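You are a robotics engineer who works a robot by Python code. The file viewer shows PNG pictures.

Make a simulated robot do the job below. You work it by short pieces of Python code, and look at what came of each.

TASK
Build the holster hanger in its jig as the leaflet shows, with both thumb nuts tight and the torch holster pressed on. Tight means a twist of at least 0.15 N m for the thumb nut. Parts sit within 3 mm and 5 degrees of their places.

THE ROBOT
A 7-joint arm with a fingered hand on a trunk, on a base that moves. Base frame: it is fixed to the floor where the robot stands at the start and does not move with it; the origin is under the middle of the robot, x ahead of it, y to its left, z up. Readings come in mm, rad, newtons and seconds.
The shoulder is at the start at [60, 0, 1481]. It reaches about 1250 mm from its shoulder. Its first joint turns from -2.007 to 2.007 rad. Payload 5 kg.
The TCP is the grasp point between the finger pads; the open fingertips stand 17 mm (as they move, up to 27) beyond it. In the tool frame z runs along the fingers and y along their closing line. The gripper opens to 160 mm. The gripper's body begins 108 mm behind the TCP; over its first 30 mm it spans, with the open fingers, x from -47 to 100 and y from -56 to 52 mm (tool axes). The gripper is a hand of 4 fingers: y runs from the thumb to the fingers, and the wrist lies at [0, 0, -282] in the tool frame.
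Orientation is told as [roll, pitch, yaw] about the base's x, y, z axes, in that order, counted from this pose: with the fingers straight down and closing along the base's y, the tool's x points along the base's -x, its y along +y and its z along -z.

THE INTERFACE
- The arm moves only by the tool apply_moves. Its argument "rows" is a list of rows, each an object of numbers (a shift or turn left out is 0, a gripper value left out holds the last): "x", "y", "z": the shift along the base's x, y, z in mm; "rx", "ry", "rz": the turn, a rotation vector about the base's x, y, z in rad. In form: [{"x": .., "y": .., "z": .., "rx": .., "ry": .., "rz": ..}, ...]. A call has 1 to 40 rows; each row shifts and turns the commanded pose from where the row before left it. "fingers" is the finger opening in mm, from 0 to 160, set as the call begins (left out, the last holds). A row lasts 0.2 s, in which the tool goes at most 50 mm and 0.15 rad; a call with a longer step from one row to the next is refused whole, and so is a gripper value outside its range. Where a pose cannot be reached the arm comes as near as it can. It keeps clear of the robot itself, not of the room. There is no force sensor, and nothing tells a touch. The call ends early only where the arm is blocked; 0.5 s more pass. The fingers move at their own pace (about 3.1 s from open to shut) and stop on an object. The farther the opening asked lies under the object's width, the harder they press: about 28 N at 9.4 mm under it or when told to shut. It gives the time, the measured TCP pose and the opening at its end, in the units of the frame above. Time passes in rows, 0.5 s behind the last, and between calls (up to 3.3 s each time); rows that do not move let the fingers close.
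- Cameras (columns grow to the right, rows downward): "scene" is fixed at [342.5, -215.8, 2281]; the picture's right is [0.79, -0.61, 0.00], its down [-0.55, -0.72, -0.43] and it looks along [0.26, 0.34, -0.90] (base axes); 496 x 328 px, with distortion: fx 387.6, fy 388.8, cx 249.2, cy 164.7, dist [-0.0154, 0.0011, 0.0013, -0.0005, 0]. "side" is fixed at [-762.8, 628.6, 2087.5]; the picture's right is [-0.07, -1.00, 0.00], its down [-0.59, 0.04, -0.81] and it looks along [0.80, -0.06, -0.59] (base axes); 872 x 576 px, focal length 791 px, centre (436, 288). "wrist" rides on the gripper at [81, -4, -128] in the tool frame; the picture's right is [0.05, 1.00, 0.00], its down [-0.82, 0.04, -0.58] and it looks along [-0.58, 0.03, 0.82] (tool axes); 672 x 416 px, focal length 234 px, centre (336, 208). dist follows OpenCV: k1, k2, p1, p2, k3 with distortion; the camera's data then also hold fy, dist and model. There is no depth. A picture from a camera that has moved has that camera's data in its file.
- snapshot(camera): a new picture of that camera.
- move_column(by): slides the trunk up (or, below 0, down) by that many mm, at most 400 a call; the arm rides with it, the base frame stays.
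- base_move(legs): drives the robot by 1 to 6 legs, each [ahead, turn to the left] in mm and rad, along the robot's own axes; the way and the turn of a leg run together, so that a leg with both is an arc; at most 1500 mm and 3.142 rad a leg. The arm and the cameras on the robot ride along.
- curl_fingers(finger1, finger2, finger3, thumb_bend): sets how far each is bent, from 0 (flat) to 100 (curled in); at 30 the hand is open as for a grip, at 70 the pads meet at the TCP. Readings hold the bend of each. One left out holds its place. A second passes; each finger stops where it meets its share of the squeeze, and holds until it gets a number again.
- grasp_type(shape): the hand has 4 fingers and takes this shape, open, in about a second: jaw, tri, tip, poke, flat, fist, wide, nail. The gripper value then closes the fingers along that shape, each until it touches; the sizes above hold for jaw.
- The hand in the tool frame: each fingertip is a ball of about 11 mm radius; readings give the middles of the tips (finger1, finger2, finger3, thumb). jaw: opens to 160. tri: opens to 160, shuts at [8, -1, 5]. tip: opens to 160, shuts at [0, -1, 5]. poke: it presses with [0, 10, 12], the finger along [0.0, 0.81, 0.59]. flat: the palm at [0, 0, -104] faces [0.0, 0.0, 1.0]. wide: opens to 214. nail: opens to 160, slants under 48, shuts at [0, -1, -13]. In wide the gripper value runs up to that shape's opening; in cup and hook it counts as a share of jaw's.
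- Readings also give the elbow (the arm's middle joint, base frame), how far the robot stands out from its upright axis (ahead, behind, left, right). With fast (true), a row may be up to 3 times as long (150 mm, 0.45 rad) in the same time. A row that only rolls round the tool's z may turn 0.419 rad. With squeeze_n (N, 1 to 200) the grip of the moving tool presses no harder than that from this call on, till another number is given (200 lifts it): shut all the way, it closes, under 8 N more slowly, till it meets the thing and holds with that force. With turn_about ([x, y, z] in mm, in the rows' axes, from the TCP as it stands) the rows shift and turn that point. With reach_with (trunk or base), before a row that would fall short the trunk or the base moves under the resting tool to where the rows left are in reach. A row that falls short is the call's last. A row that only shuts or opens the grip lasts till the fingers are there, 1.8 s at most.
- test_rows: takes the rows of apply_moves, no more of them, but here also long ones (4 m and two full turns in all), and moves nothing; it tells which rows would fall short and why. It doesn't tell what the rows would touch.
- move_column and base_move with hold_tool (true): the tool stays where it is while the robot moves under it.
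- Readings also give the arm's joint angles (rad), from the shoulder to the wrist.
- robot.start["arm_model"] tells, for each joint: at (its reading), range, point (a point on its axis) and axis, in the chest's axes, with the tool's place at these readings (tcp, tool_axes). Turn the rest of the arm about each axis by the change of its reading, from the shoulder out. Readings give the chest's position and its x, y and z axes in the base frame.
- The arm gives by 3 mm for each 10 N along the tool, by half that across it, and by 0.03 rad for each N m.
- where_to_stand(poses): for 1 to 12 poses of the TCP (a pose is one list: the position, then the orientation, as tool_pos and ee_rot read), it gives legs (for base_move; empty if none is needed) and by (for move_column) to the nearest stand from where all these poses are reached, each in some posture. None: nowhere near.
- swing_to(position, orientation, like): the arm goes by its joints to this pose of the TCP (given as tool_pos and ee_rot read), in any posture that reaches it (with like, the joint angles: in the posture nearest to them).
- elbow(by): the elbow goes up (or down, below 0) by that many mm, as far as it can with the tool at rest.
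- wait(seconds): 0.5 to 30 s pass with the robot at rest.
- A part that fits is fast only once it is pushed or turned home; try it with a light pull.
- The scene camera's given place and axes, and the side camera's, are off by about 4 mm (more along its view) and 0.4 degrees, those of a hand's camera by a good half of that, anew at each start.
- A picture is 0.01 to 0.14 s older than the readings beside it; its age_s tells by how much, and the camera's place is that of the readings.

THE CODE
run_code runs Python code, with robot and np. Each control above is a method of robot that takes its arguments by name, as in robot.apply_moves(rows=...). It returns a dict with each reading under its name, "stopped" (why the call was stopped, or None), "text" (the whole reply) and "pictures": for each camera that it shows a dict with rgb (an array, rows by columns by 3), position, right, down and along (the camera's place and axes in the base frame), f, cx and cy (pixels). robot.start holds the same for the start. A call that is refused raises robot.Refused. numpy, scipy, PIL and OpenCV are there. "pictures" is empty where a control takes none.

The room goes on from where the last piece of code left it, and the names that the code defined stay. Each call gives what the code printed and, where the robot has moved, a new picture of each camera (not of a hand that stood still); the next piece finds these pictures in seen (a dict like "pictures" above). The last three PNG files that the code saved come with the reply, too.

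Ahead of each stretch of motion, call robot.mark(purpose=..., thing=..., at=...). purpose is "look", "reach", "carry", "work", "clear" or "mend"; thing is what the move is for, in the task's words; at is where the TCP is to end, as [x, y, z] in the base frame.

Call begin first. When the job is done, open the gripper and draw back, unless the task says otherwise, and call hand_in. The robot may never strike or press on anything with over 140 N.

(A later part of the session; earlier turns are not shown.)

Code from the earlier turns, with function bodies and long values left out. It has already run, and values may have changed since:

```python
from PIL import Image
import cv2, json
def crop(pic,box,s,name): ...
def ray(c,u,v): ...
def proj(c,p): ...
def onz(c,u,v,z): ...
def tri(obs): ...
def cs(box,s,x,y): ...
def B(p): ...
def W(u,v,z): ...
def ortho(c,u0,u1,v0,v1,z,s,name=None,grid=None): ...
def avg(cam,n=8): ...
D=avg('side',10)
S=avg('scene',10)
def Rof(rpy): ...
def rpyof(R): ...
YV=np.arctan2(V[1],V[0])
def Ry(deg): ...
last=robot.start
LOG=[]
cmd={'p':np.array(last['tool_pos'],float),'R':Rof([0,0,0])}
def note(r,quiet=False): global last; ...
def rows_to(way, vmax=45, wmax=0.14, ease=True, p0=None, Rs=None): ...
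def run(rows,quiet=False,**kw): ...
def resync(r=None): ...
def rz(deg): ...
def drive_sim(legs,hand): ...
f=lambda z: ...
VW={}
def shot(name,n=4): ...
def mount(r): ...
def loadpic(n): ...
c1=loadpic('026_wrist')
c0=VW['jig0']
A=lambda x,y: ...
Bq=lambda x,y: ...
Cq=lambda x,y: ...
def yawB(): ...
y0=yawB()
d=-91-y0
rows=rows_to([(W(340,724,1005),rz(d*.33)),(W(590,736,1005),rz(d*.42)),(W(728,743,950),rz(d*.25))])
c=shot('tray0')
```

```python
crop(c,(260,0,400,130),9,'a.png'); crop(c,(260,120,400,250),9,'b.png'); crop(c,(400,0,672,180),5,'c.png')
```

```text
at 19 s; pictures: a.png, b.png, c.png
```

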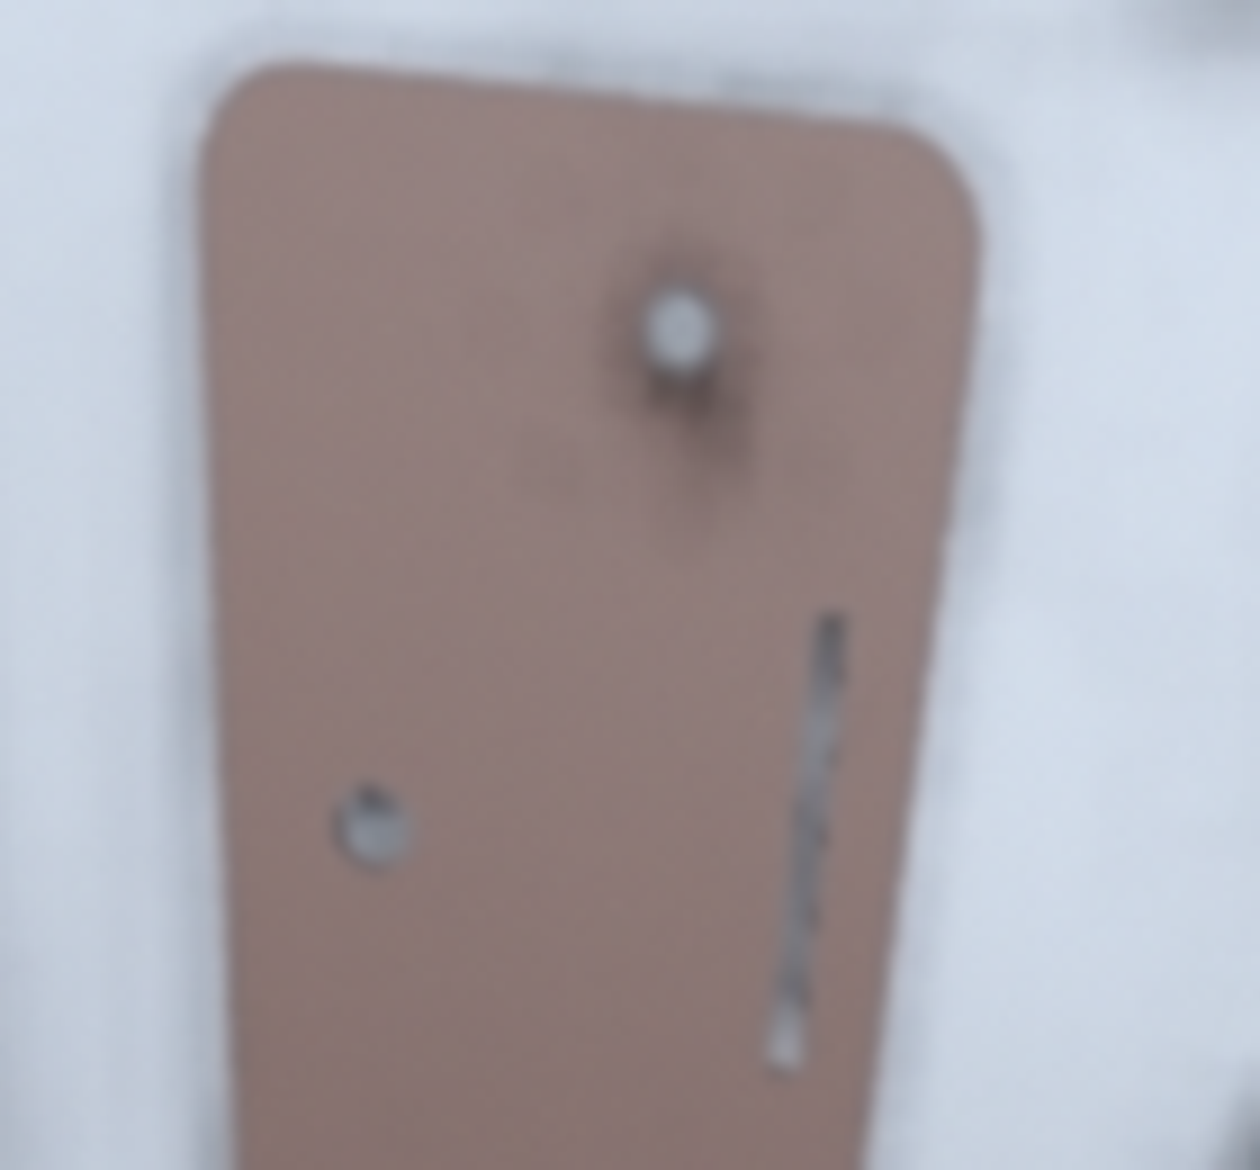

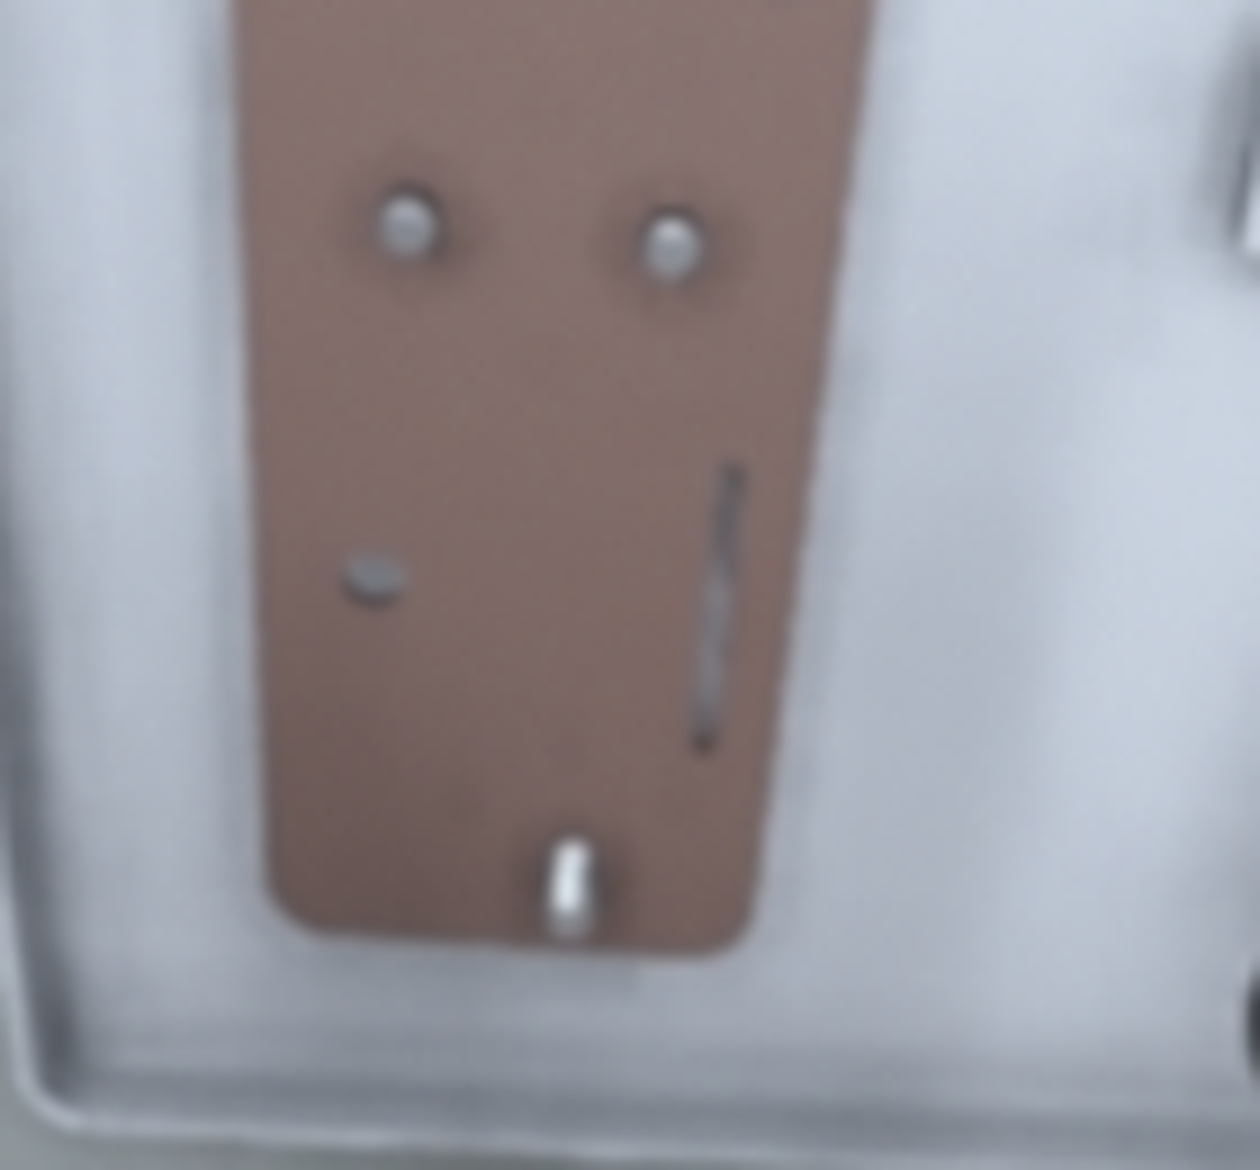

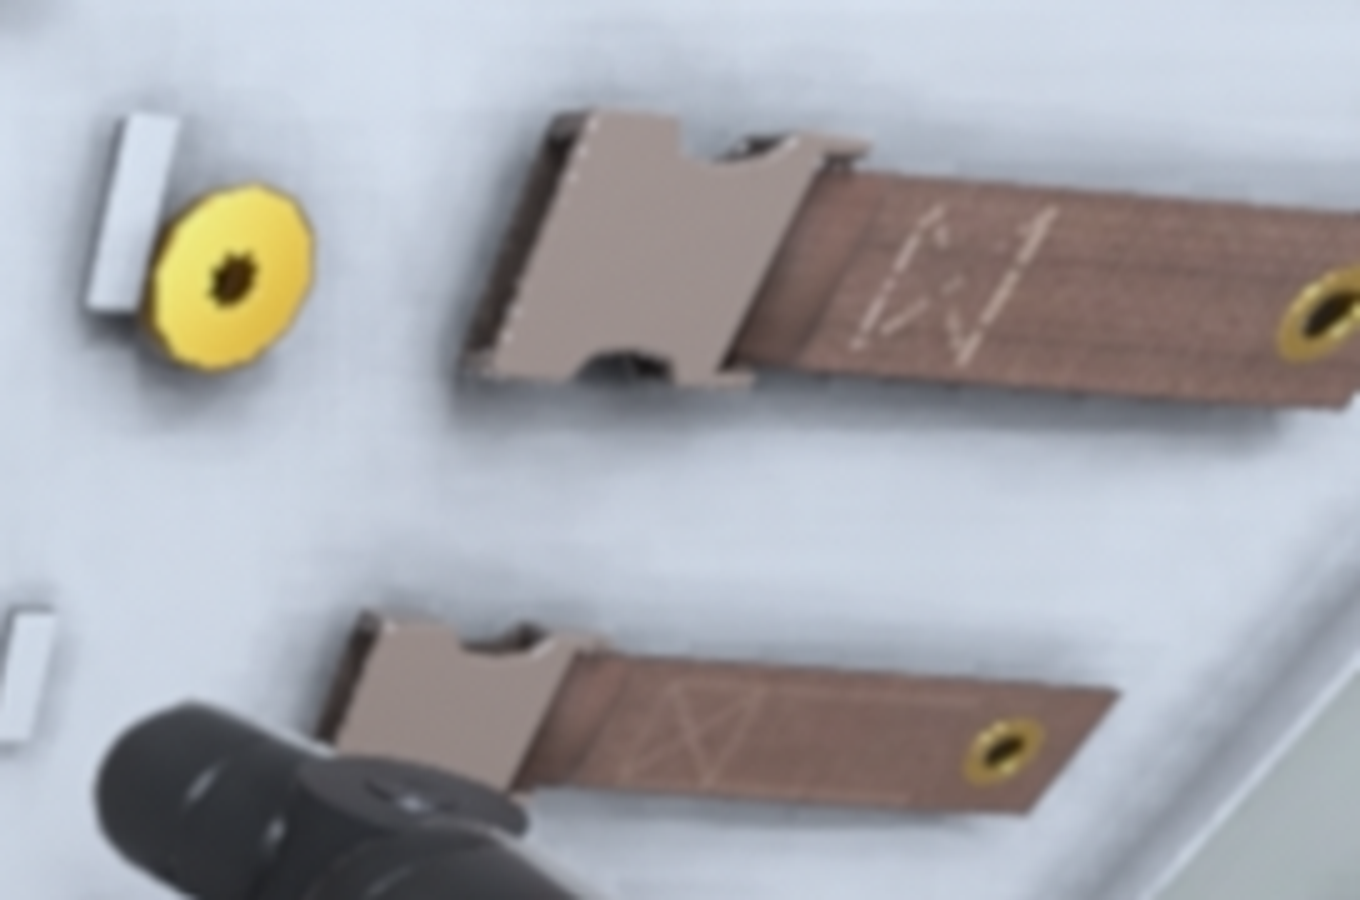

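```python
crop(D,(635,230,725,290),16,'a.png')
def enh(im,lo,hi): return np.clip((np.asarray(im).astype(float)-lo)/(hi-lo)*255,0,255).astype(np.uint8)
im=crop(c,(220,0,480,270),5,'b.png'); Image.fromarray(enh(im,140,235)).save('b.png')
crop(S,(350,190,430,250),16,'c.png');
```

```text
at 19 s; pictures: a.png, b.png, c.png
```

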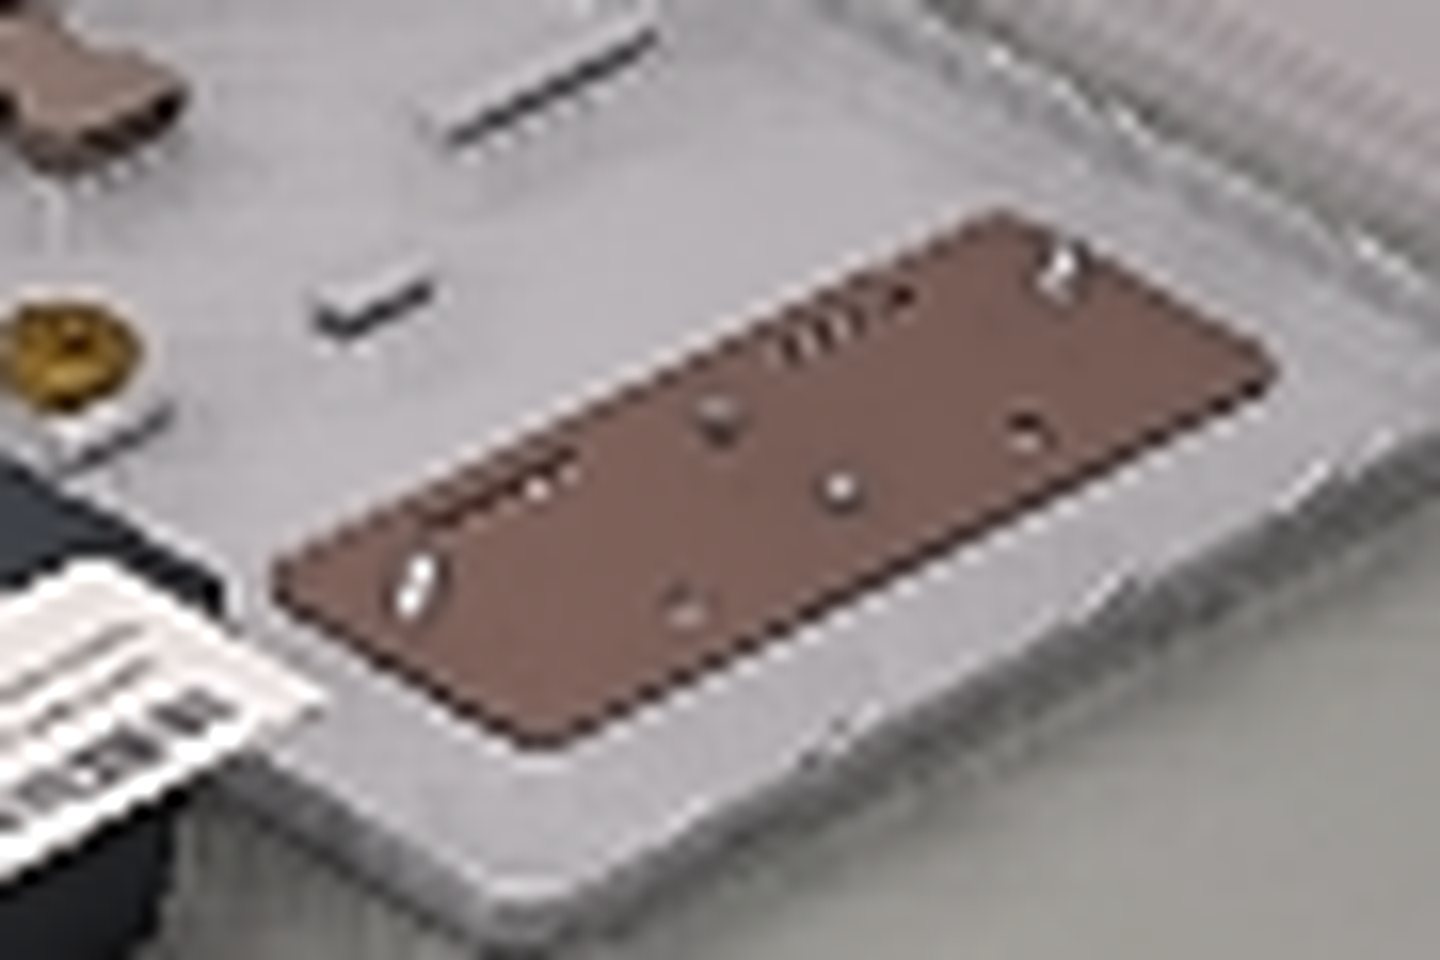

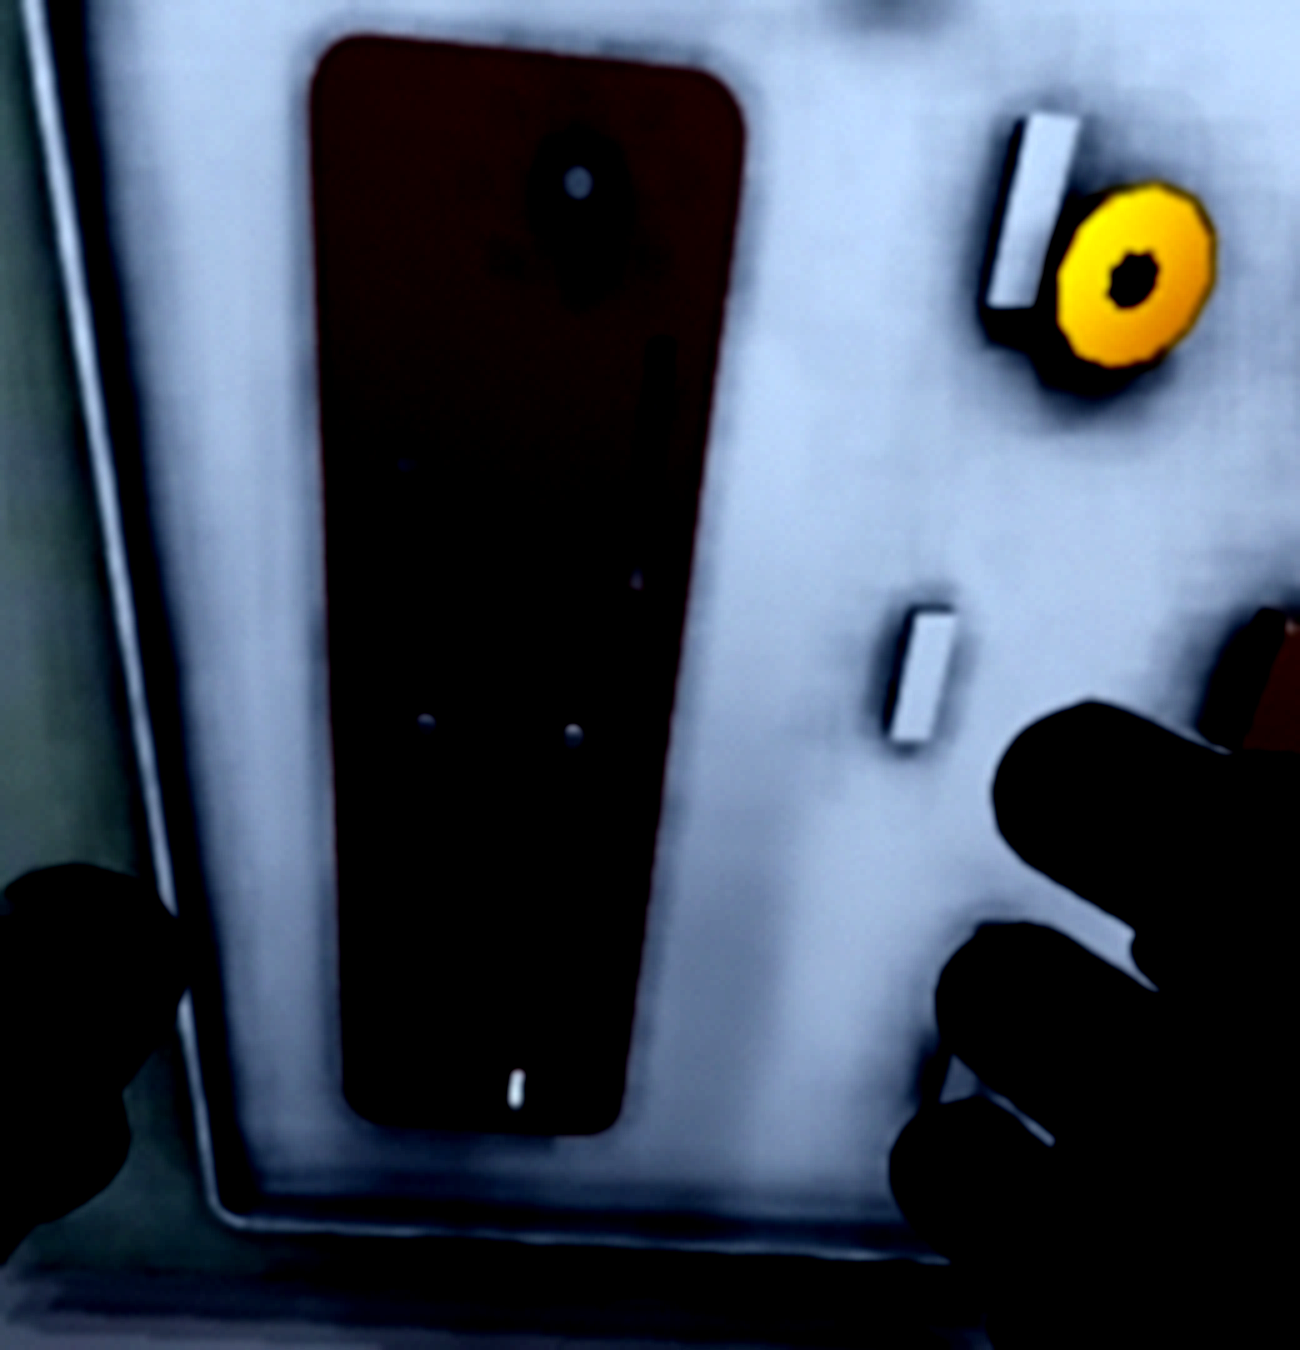

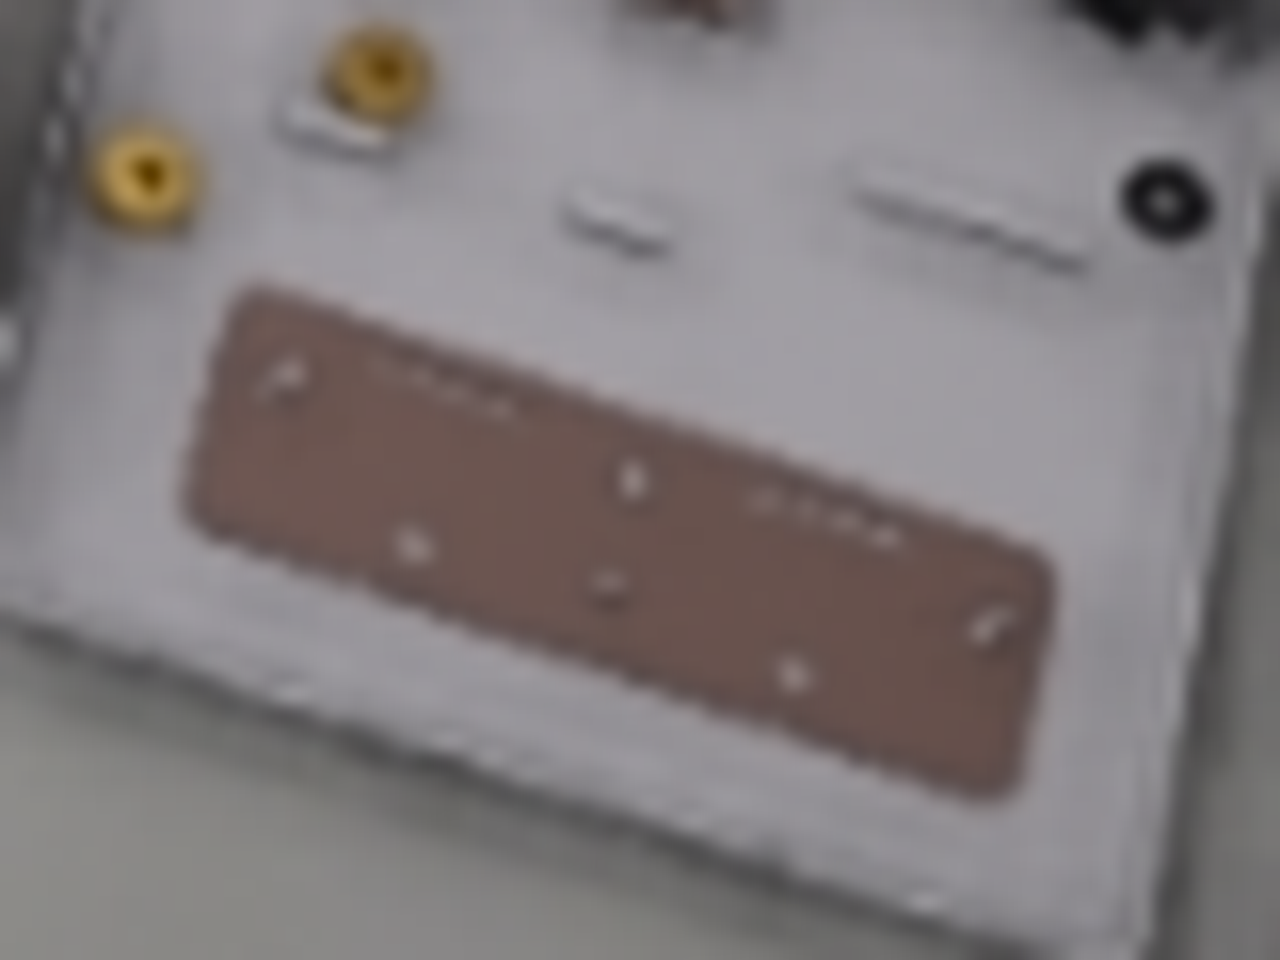

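```python
a_=lambda x,y:cs((260,0),9,x,y); b_=lambda x,y:cs((260,120),9,x,y)
for k,p,z in (('hole1',a_(372,826),858),('hole2',b_(373,580),858),('snap1',b_(408,228),863),('snap2',b_(672,247),863),('stud1',a_(681,328),872),('stud2',b_(568,920),872),('stud2b',b_(572,850),858)):
    print(k,B(onz(c,*p,z)))
print(B(c['position']))
r=robot.grasp_type(shape='nail'); note(r); print(r['fingertips'],r['bend'])
rows=rows_to([(W(728,731,900),rz(-92.1-np.degrees(last['ee_rot'][2]-YV)))],vmax=14)
r=run(rows,fingers=76); print(r['fingertips'],r['bend']); c=shot('tray1')
```

```text
hole1 [682.7 714.4 858. ]
hole2 [773.  710.6 858. ]
snap1 [727.6 716.9 863. ]
snap2 [728.5 744.6 863. ]
stud1 [643.7 742.2 872. ]
stud2 [812.6 734.9 872. ]
stud2b [812.2 734.7 858. ]
[ 646.9  743.5 1077.5]
t 20.0 stop None | B [728.2 745.3 950.2] yawB -91.0 err [0.2 2.3 0.2] mrad [-2.   0.  -0.8] grip 159.6 q [-0.298, 0.63, -0.456, 2.107, 0.539, 0.524, -0.862]
[[29.4, 121.2, -11.9], [0.1, 90.3, 6.2], [-30.6, 122.1, -11.9], [0.5, -90.4, 5.2]] [4.0, 30.0, 4.0, 31.0]
t 21.5 stop None | B [729.1 731.8 898.7] yawB -92.2 err [ 1.1  0.8 -1.3] mrad [ 1.   1.  -2.3] grip 95.6 q [-0.211, 0.695, -0.361, 2.135, 0.606, 0.41, -0.922]
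[[30.3, 125.7, -15.2], [-0.2, 53.0, 5.9], [-30.0, 125.0, -15.1], [0.1, -62.7, 3.5]] [1.0, 49.0, 1.0, 44.0]
at 22 s; pictures: scene, wrist, side
```

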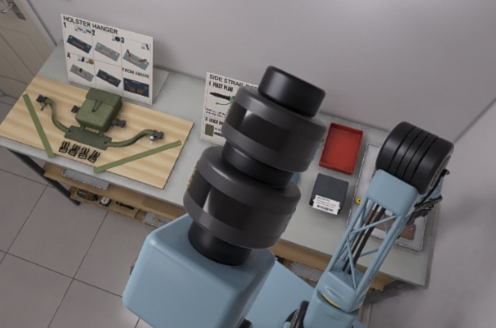

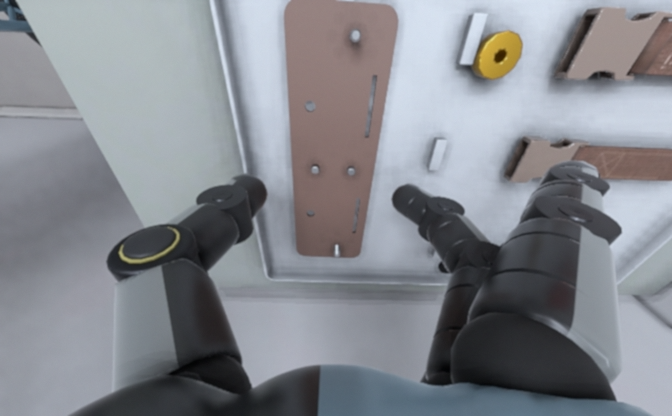

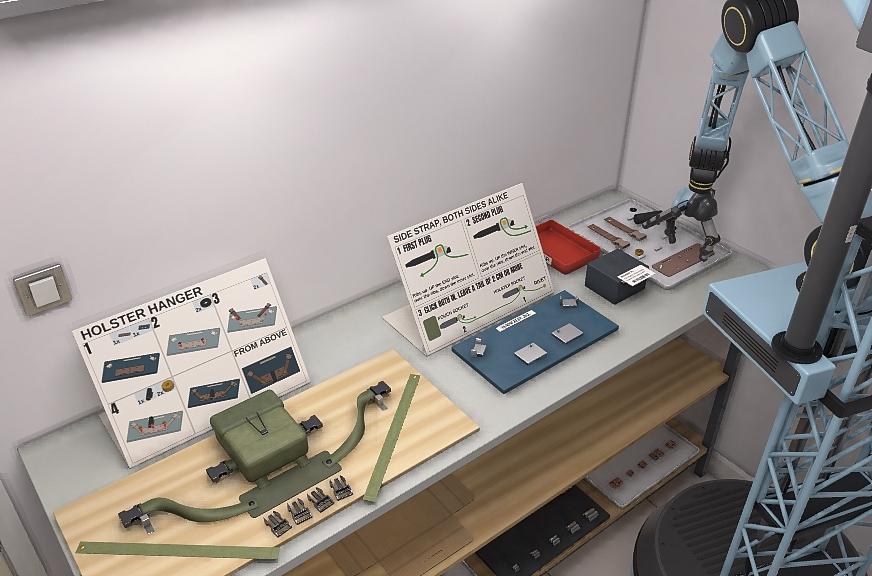

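```python
r=robot.wait(seconds=0.5); note(r); print(r['fingertips'],r['bend']); c=shot('tray1')
crop(c,(200,130,470,280),6,'a.png'); crop(c,(260,0,540,130),6,'b.png')
```

```text
t 22.5 stop None | B [729.  731.9 898.9] yawB -92.1 err [ 1.   0.9 -1.1] mrad [ 2.1  2.9 -0.3] grip 76.2 q [-0.211, 0.695, -0.36, 2.135, 0.606, 0.41, -0.922]
[[30.3, 125.7, -15.2], [-0.9, 48.6, 7.2], [-30.0, 125.0, -15.1], [0.1, -52.0, 4.0]] [2.0, 51.0, 2.0, 51.0]
at 22 s; pictures: scene, wrist, side, a.png, b.png
```

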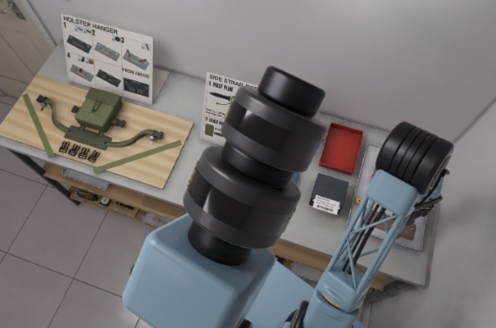

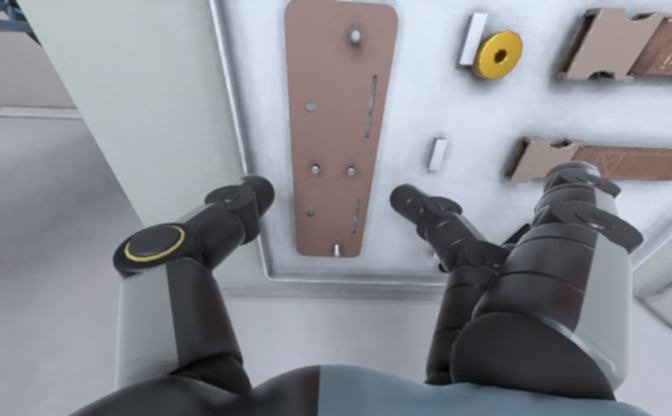

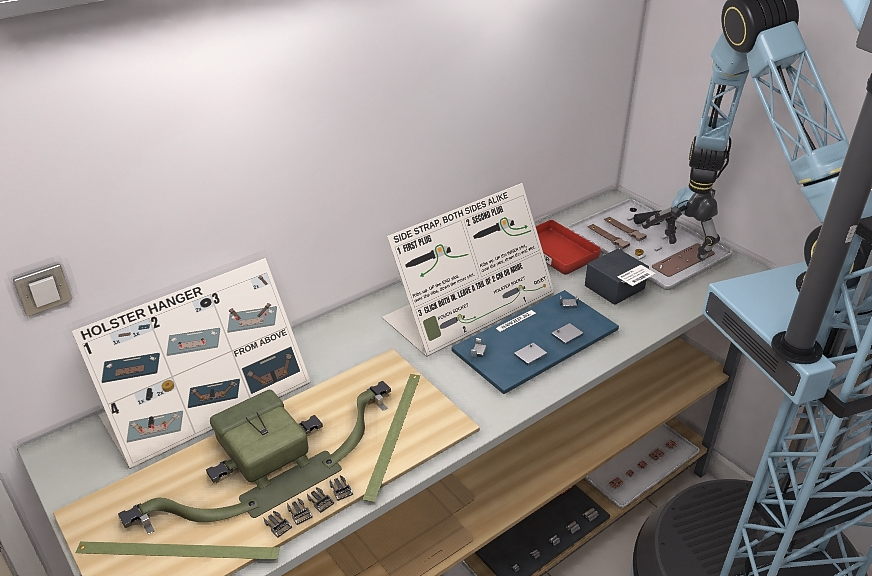

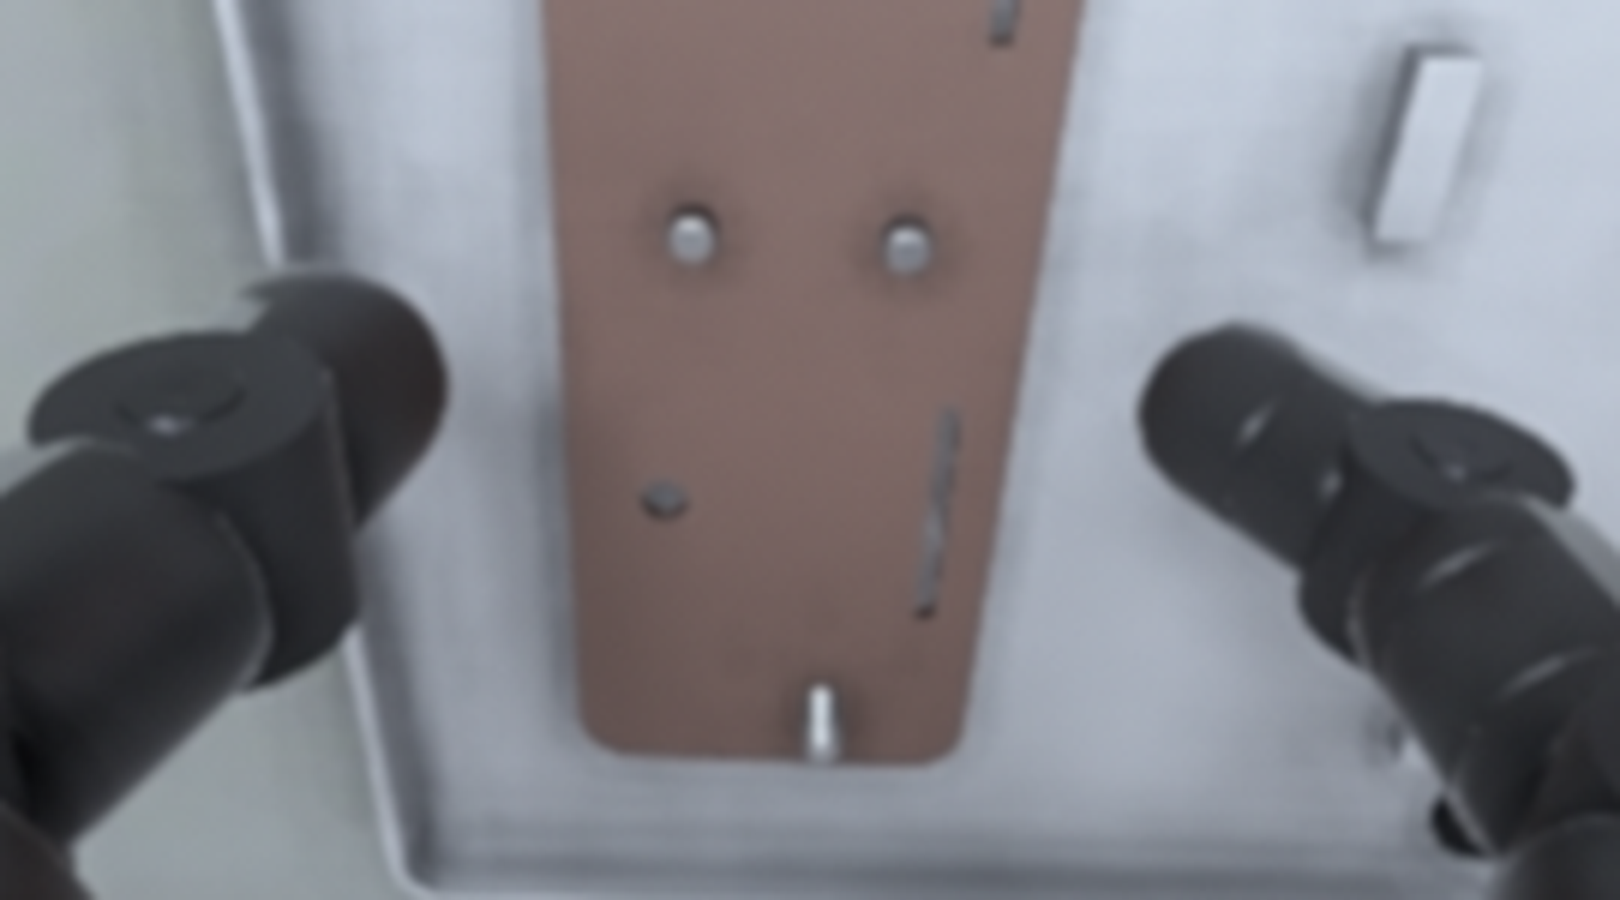

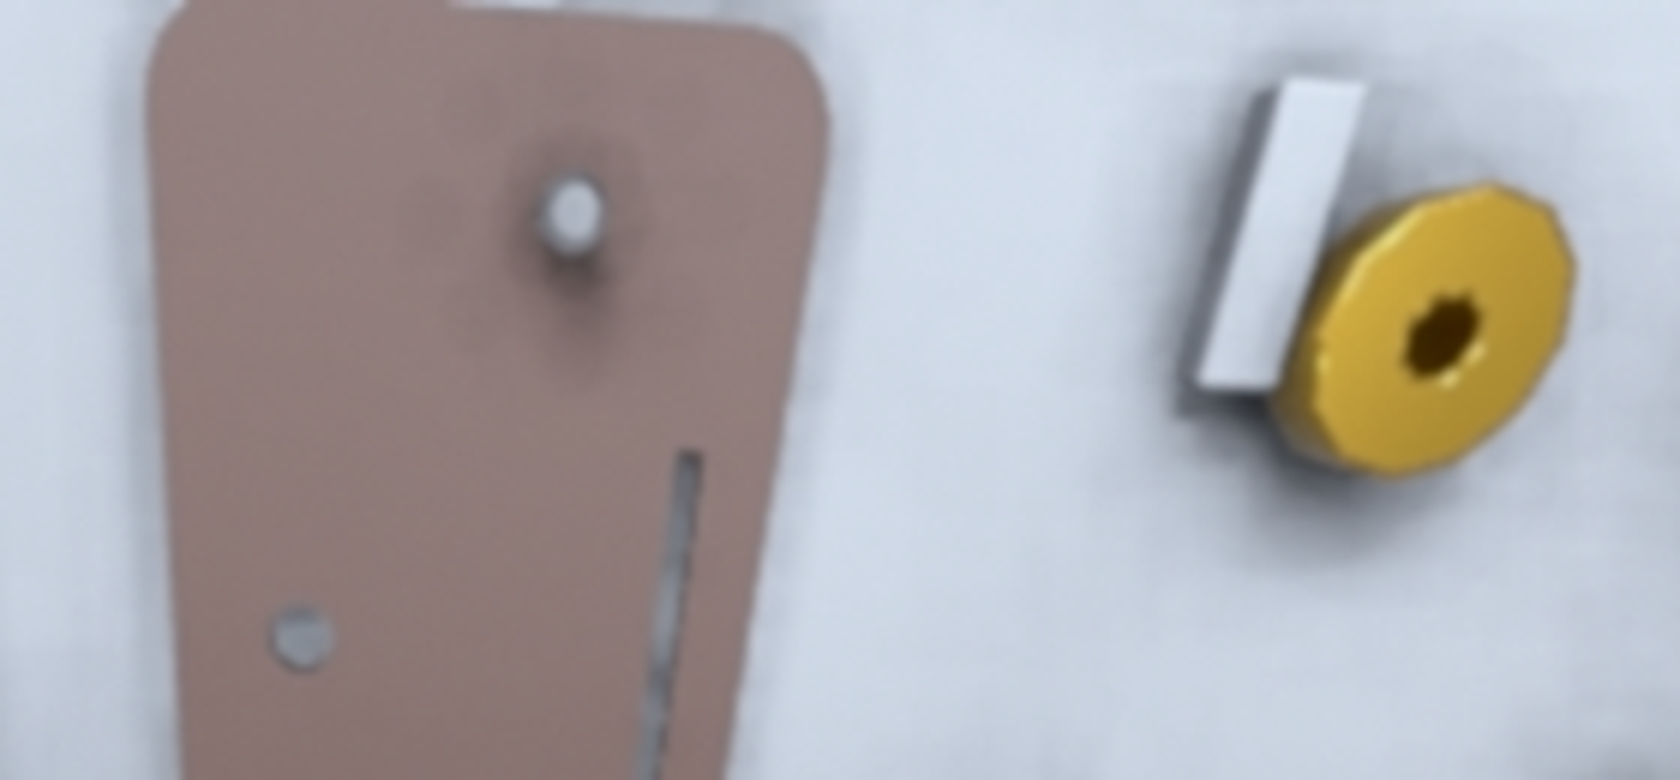

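```python
t0,t1=VW['tray0'],VW['tray1']
for t in (t0,t1): print(t['tR'].T@(t['position']-t['tp']),B(t['position']))
a1=lambda x,y:cs((200,130),6,x,y); b1=lambda x,y:cs((260,0),6,x,y); c_=lambda x,y:cs((400,0),5,x,y)
for k,(p,q) in {'hole1':(a_(372,826),b1(302,638)),'hole2':(b_(373,580),a1(664,500)),'snap1':(b_(408,230),a1(692,243)),'snap2':(b_(672,249),a1(908,252)),'stud1':(a_(681,328),b1(575,212)),'stud2':(b_(568,920),a1(821,748)),
  'slot1a':(a_(832,612),b1(690,450)),'slot1b':(a_(785,1072),a1(1001,46)),'slot2b':(b_(703,752),a1(925,618)),'nut':(c_(233,279),b1(1443,336)),'rib':(c_(180,117),b1(1367,83)),'ribb':(c_(87,308),b1(1197,388)),'buckle':(c_(678,118),(626,9.5))}.items():
    x,e=tri([(t0,*p),(t1,*q)]); print(k,B(x),e)
ortho(t1,610,850,680,860,858,6,'a.png',10);
```

```text
[  81.7   -3.  -127.4] [ 646.9  743.5 1077.5]
[  82.7   -4.8 -127.8] [ 646.4  729.9 1026.9]
hole1 [686.8 711.  833.4] [array([-0.2,  0.1]), array([ 0.2, -0.2])]
hole2 [778.9 708.5 848. ] [array([-0.5,  0.1]), array([ 0.6, -0.2])]
snap1 [732.5 714.8 851.2] [array([-0.6,  0.2]), array([ 0.6, -0.2])]
snap2 [733.5 744.4 851.2] [array([-0.3,  0.2]), array([ 0.4, -0.3])]
stud1 [643.  742.  851.7] [array([-0. , -0.7]), array([0. , 0.8])]
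stud2 [824.4 733.9 857.5] [array([-0.3,  0.1]), array([ 0.4, -0.1])]
slot1a [664.7 757.5 839.6] [array([ 0.1, -0.3]), array([-0.1,  0.3])]
slot1b [707.5 755.6 842.5] [array([-0.2,  0.2]), array([ 0.2, -0.2])]
slot2b [802.9 751.  848.2] [array([-0.3,  0.1]), array([ 0.3, -0.2])]
nut [651.8 829.2 858.9] [array([ 0.2, -0.5]), array([-0.3,  0.6])]
rib [631.9 817.3 852.3] [array([ 0.1, -0.7]), array([-0.2,  0.9])]
ribb [657.1 810.  849.9] [array([ 0.1, -0.3]), array([-0.2,  0.4])]
buckle [629.9 884.8 863.5] [array([ 0.2, -0.6]), array([-0.4,  0.8])]
at 22 s; pictures: a.png
```

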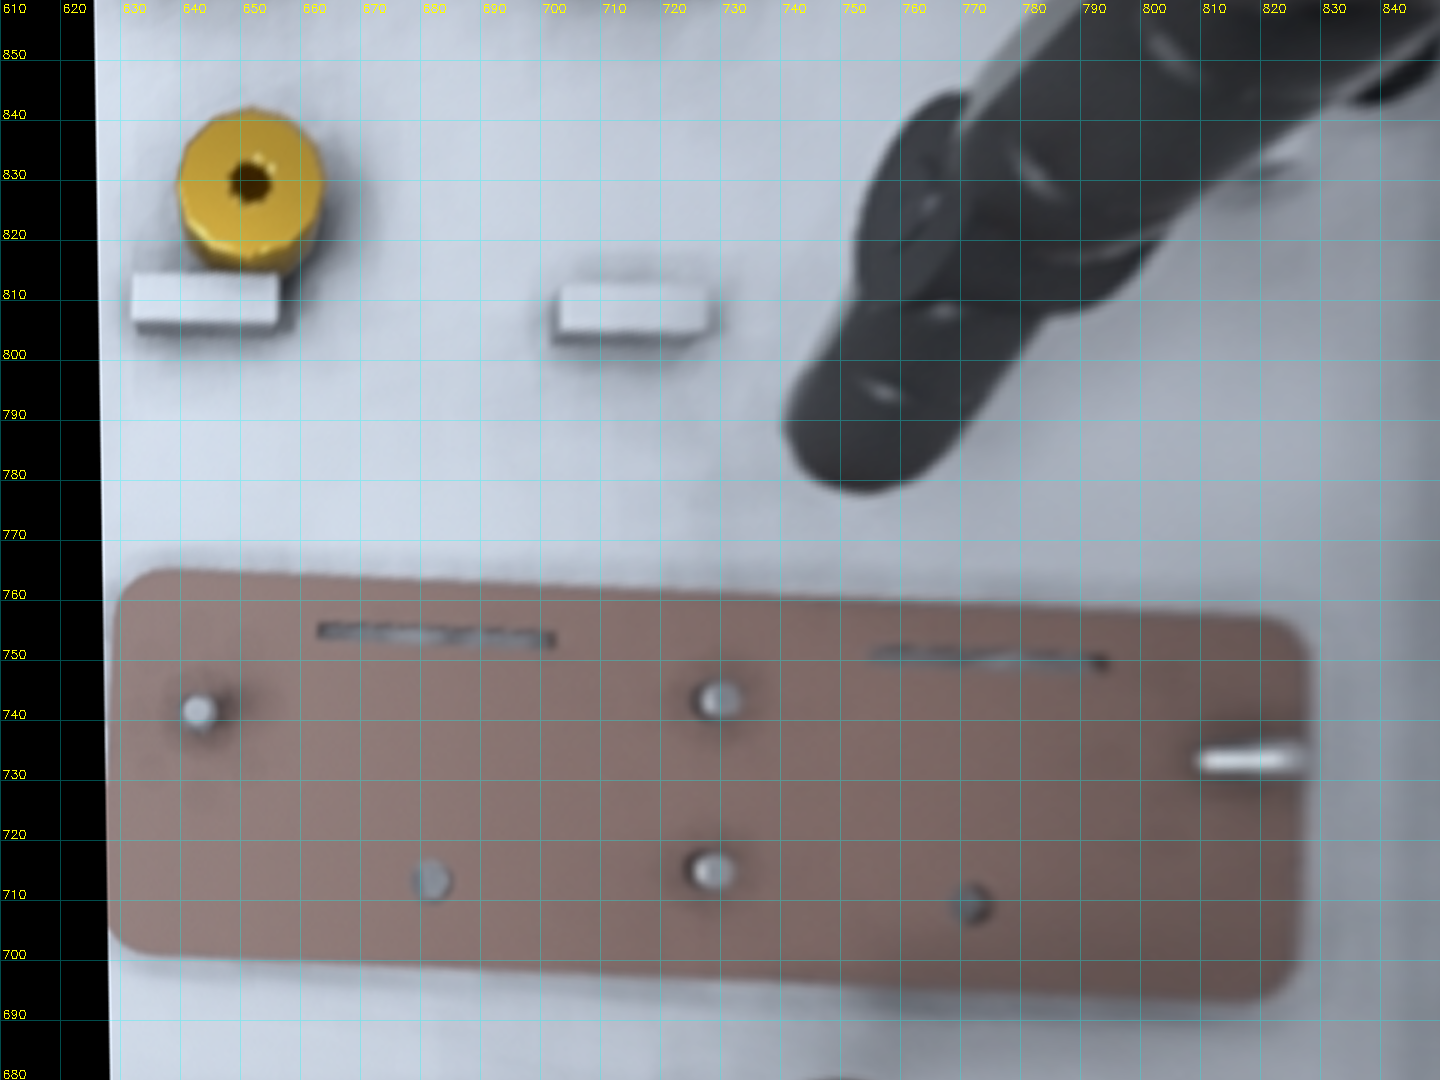

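```python
rows=rows_to([(W(727.3,729.6,884),rz(-0.3))],vmax=4,ease=False)
r=run(rows,fingers=44); print(r['fingertips'],r['bend'])
if abs(r['grip_width']-44)>2: r=robot.wait(seconds=0.5); note(r); print(r['fingertips'],r['bend'])
c=shot('tray2'); crop(c,(200,130,470,280),6,'a.png')
s=robot.snapshot(camera='side')['pictures']['side']; crop(s,(630,190,750,290),10,'b.png');
```

```text
t 23.9 stop None | B [728.3 731.6 882.7] yawB -92.1 err [ 1.   2.  -1.3] mrad [0.1 3.  4.9] grip 45.8 q [-0.188, 0.721, -0.332, 2.133, 0.621, 0.38, -0.935]
[[30.3, 125.7, -15.2], [-0.3, 31.4, -12.3], [-30.0, 125.0, -15.1], [-0.4, -36.1, -12.4]] [1.0, 64.0, 1.0, 47.0]
at 24 s; pictures: scene, wrist, side, a.png, b.png
```

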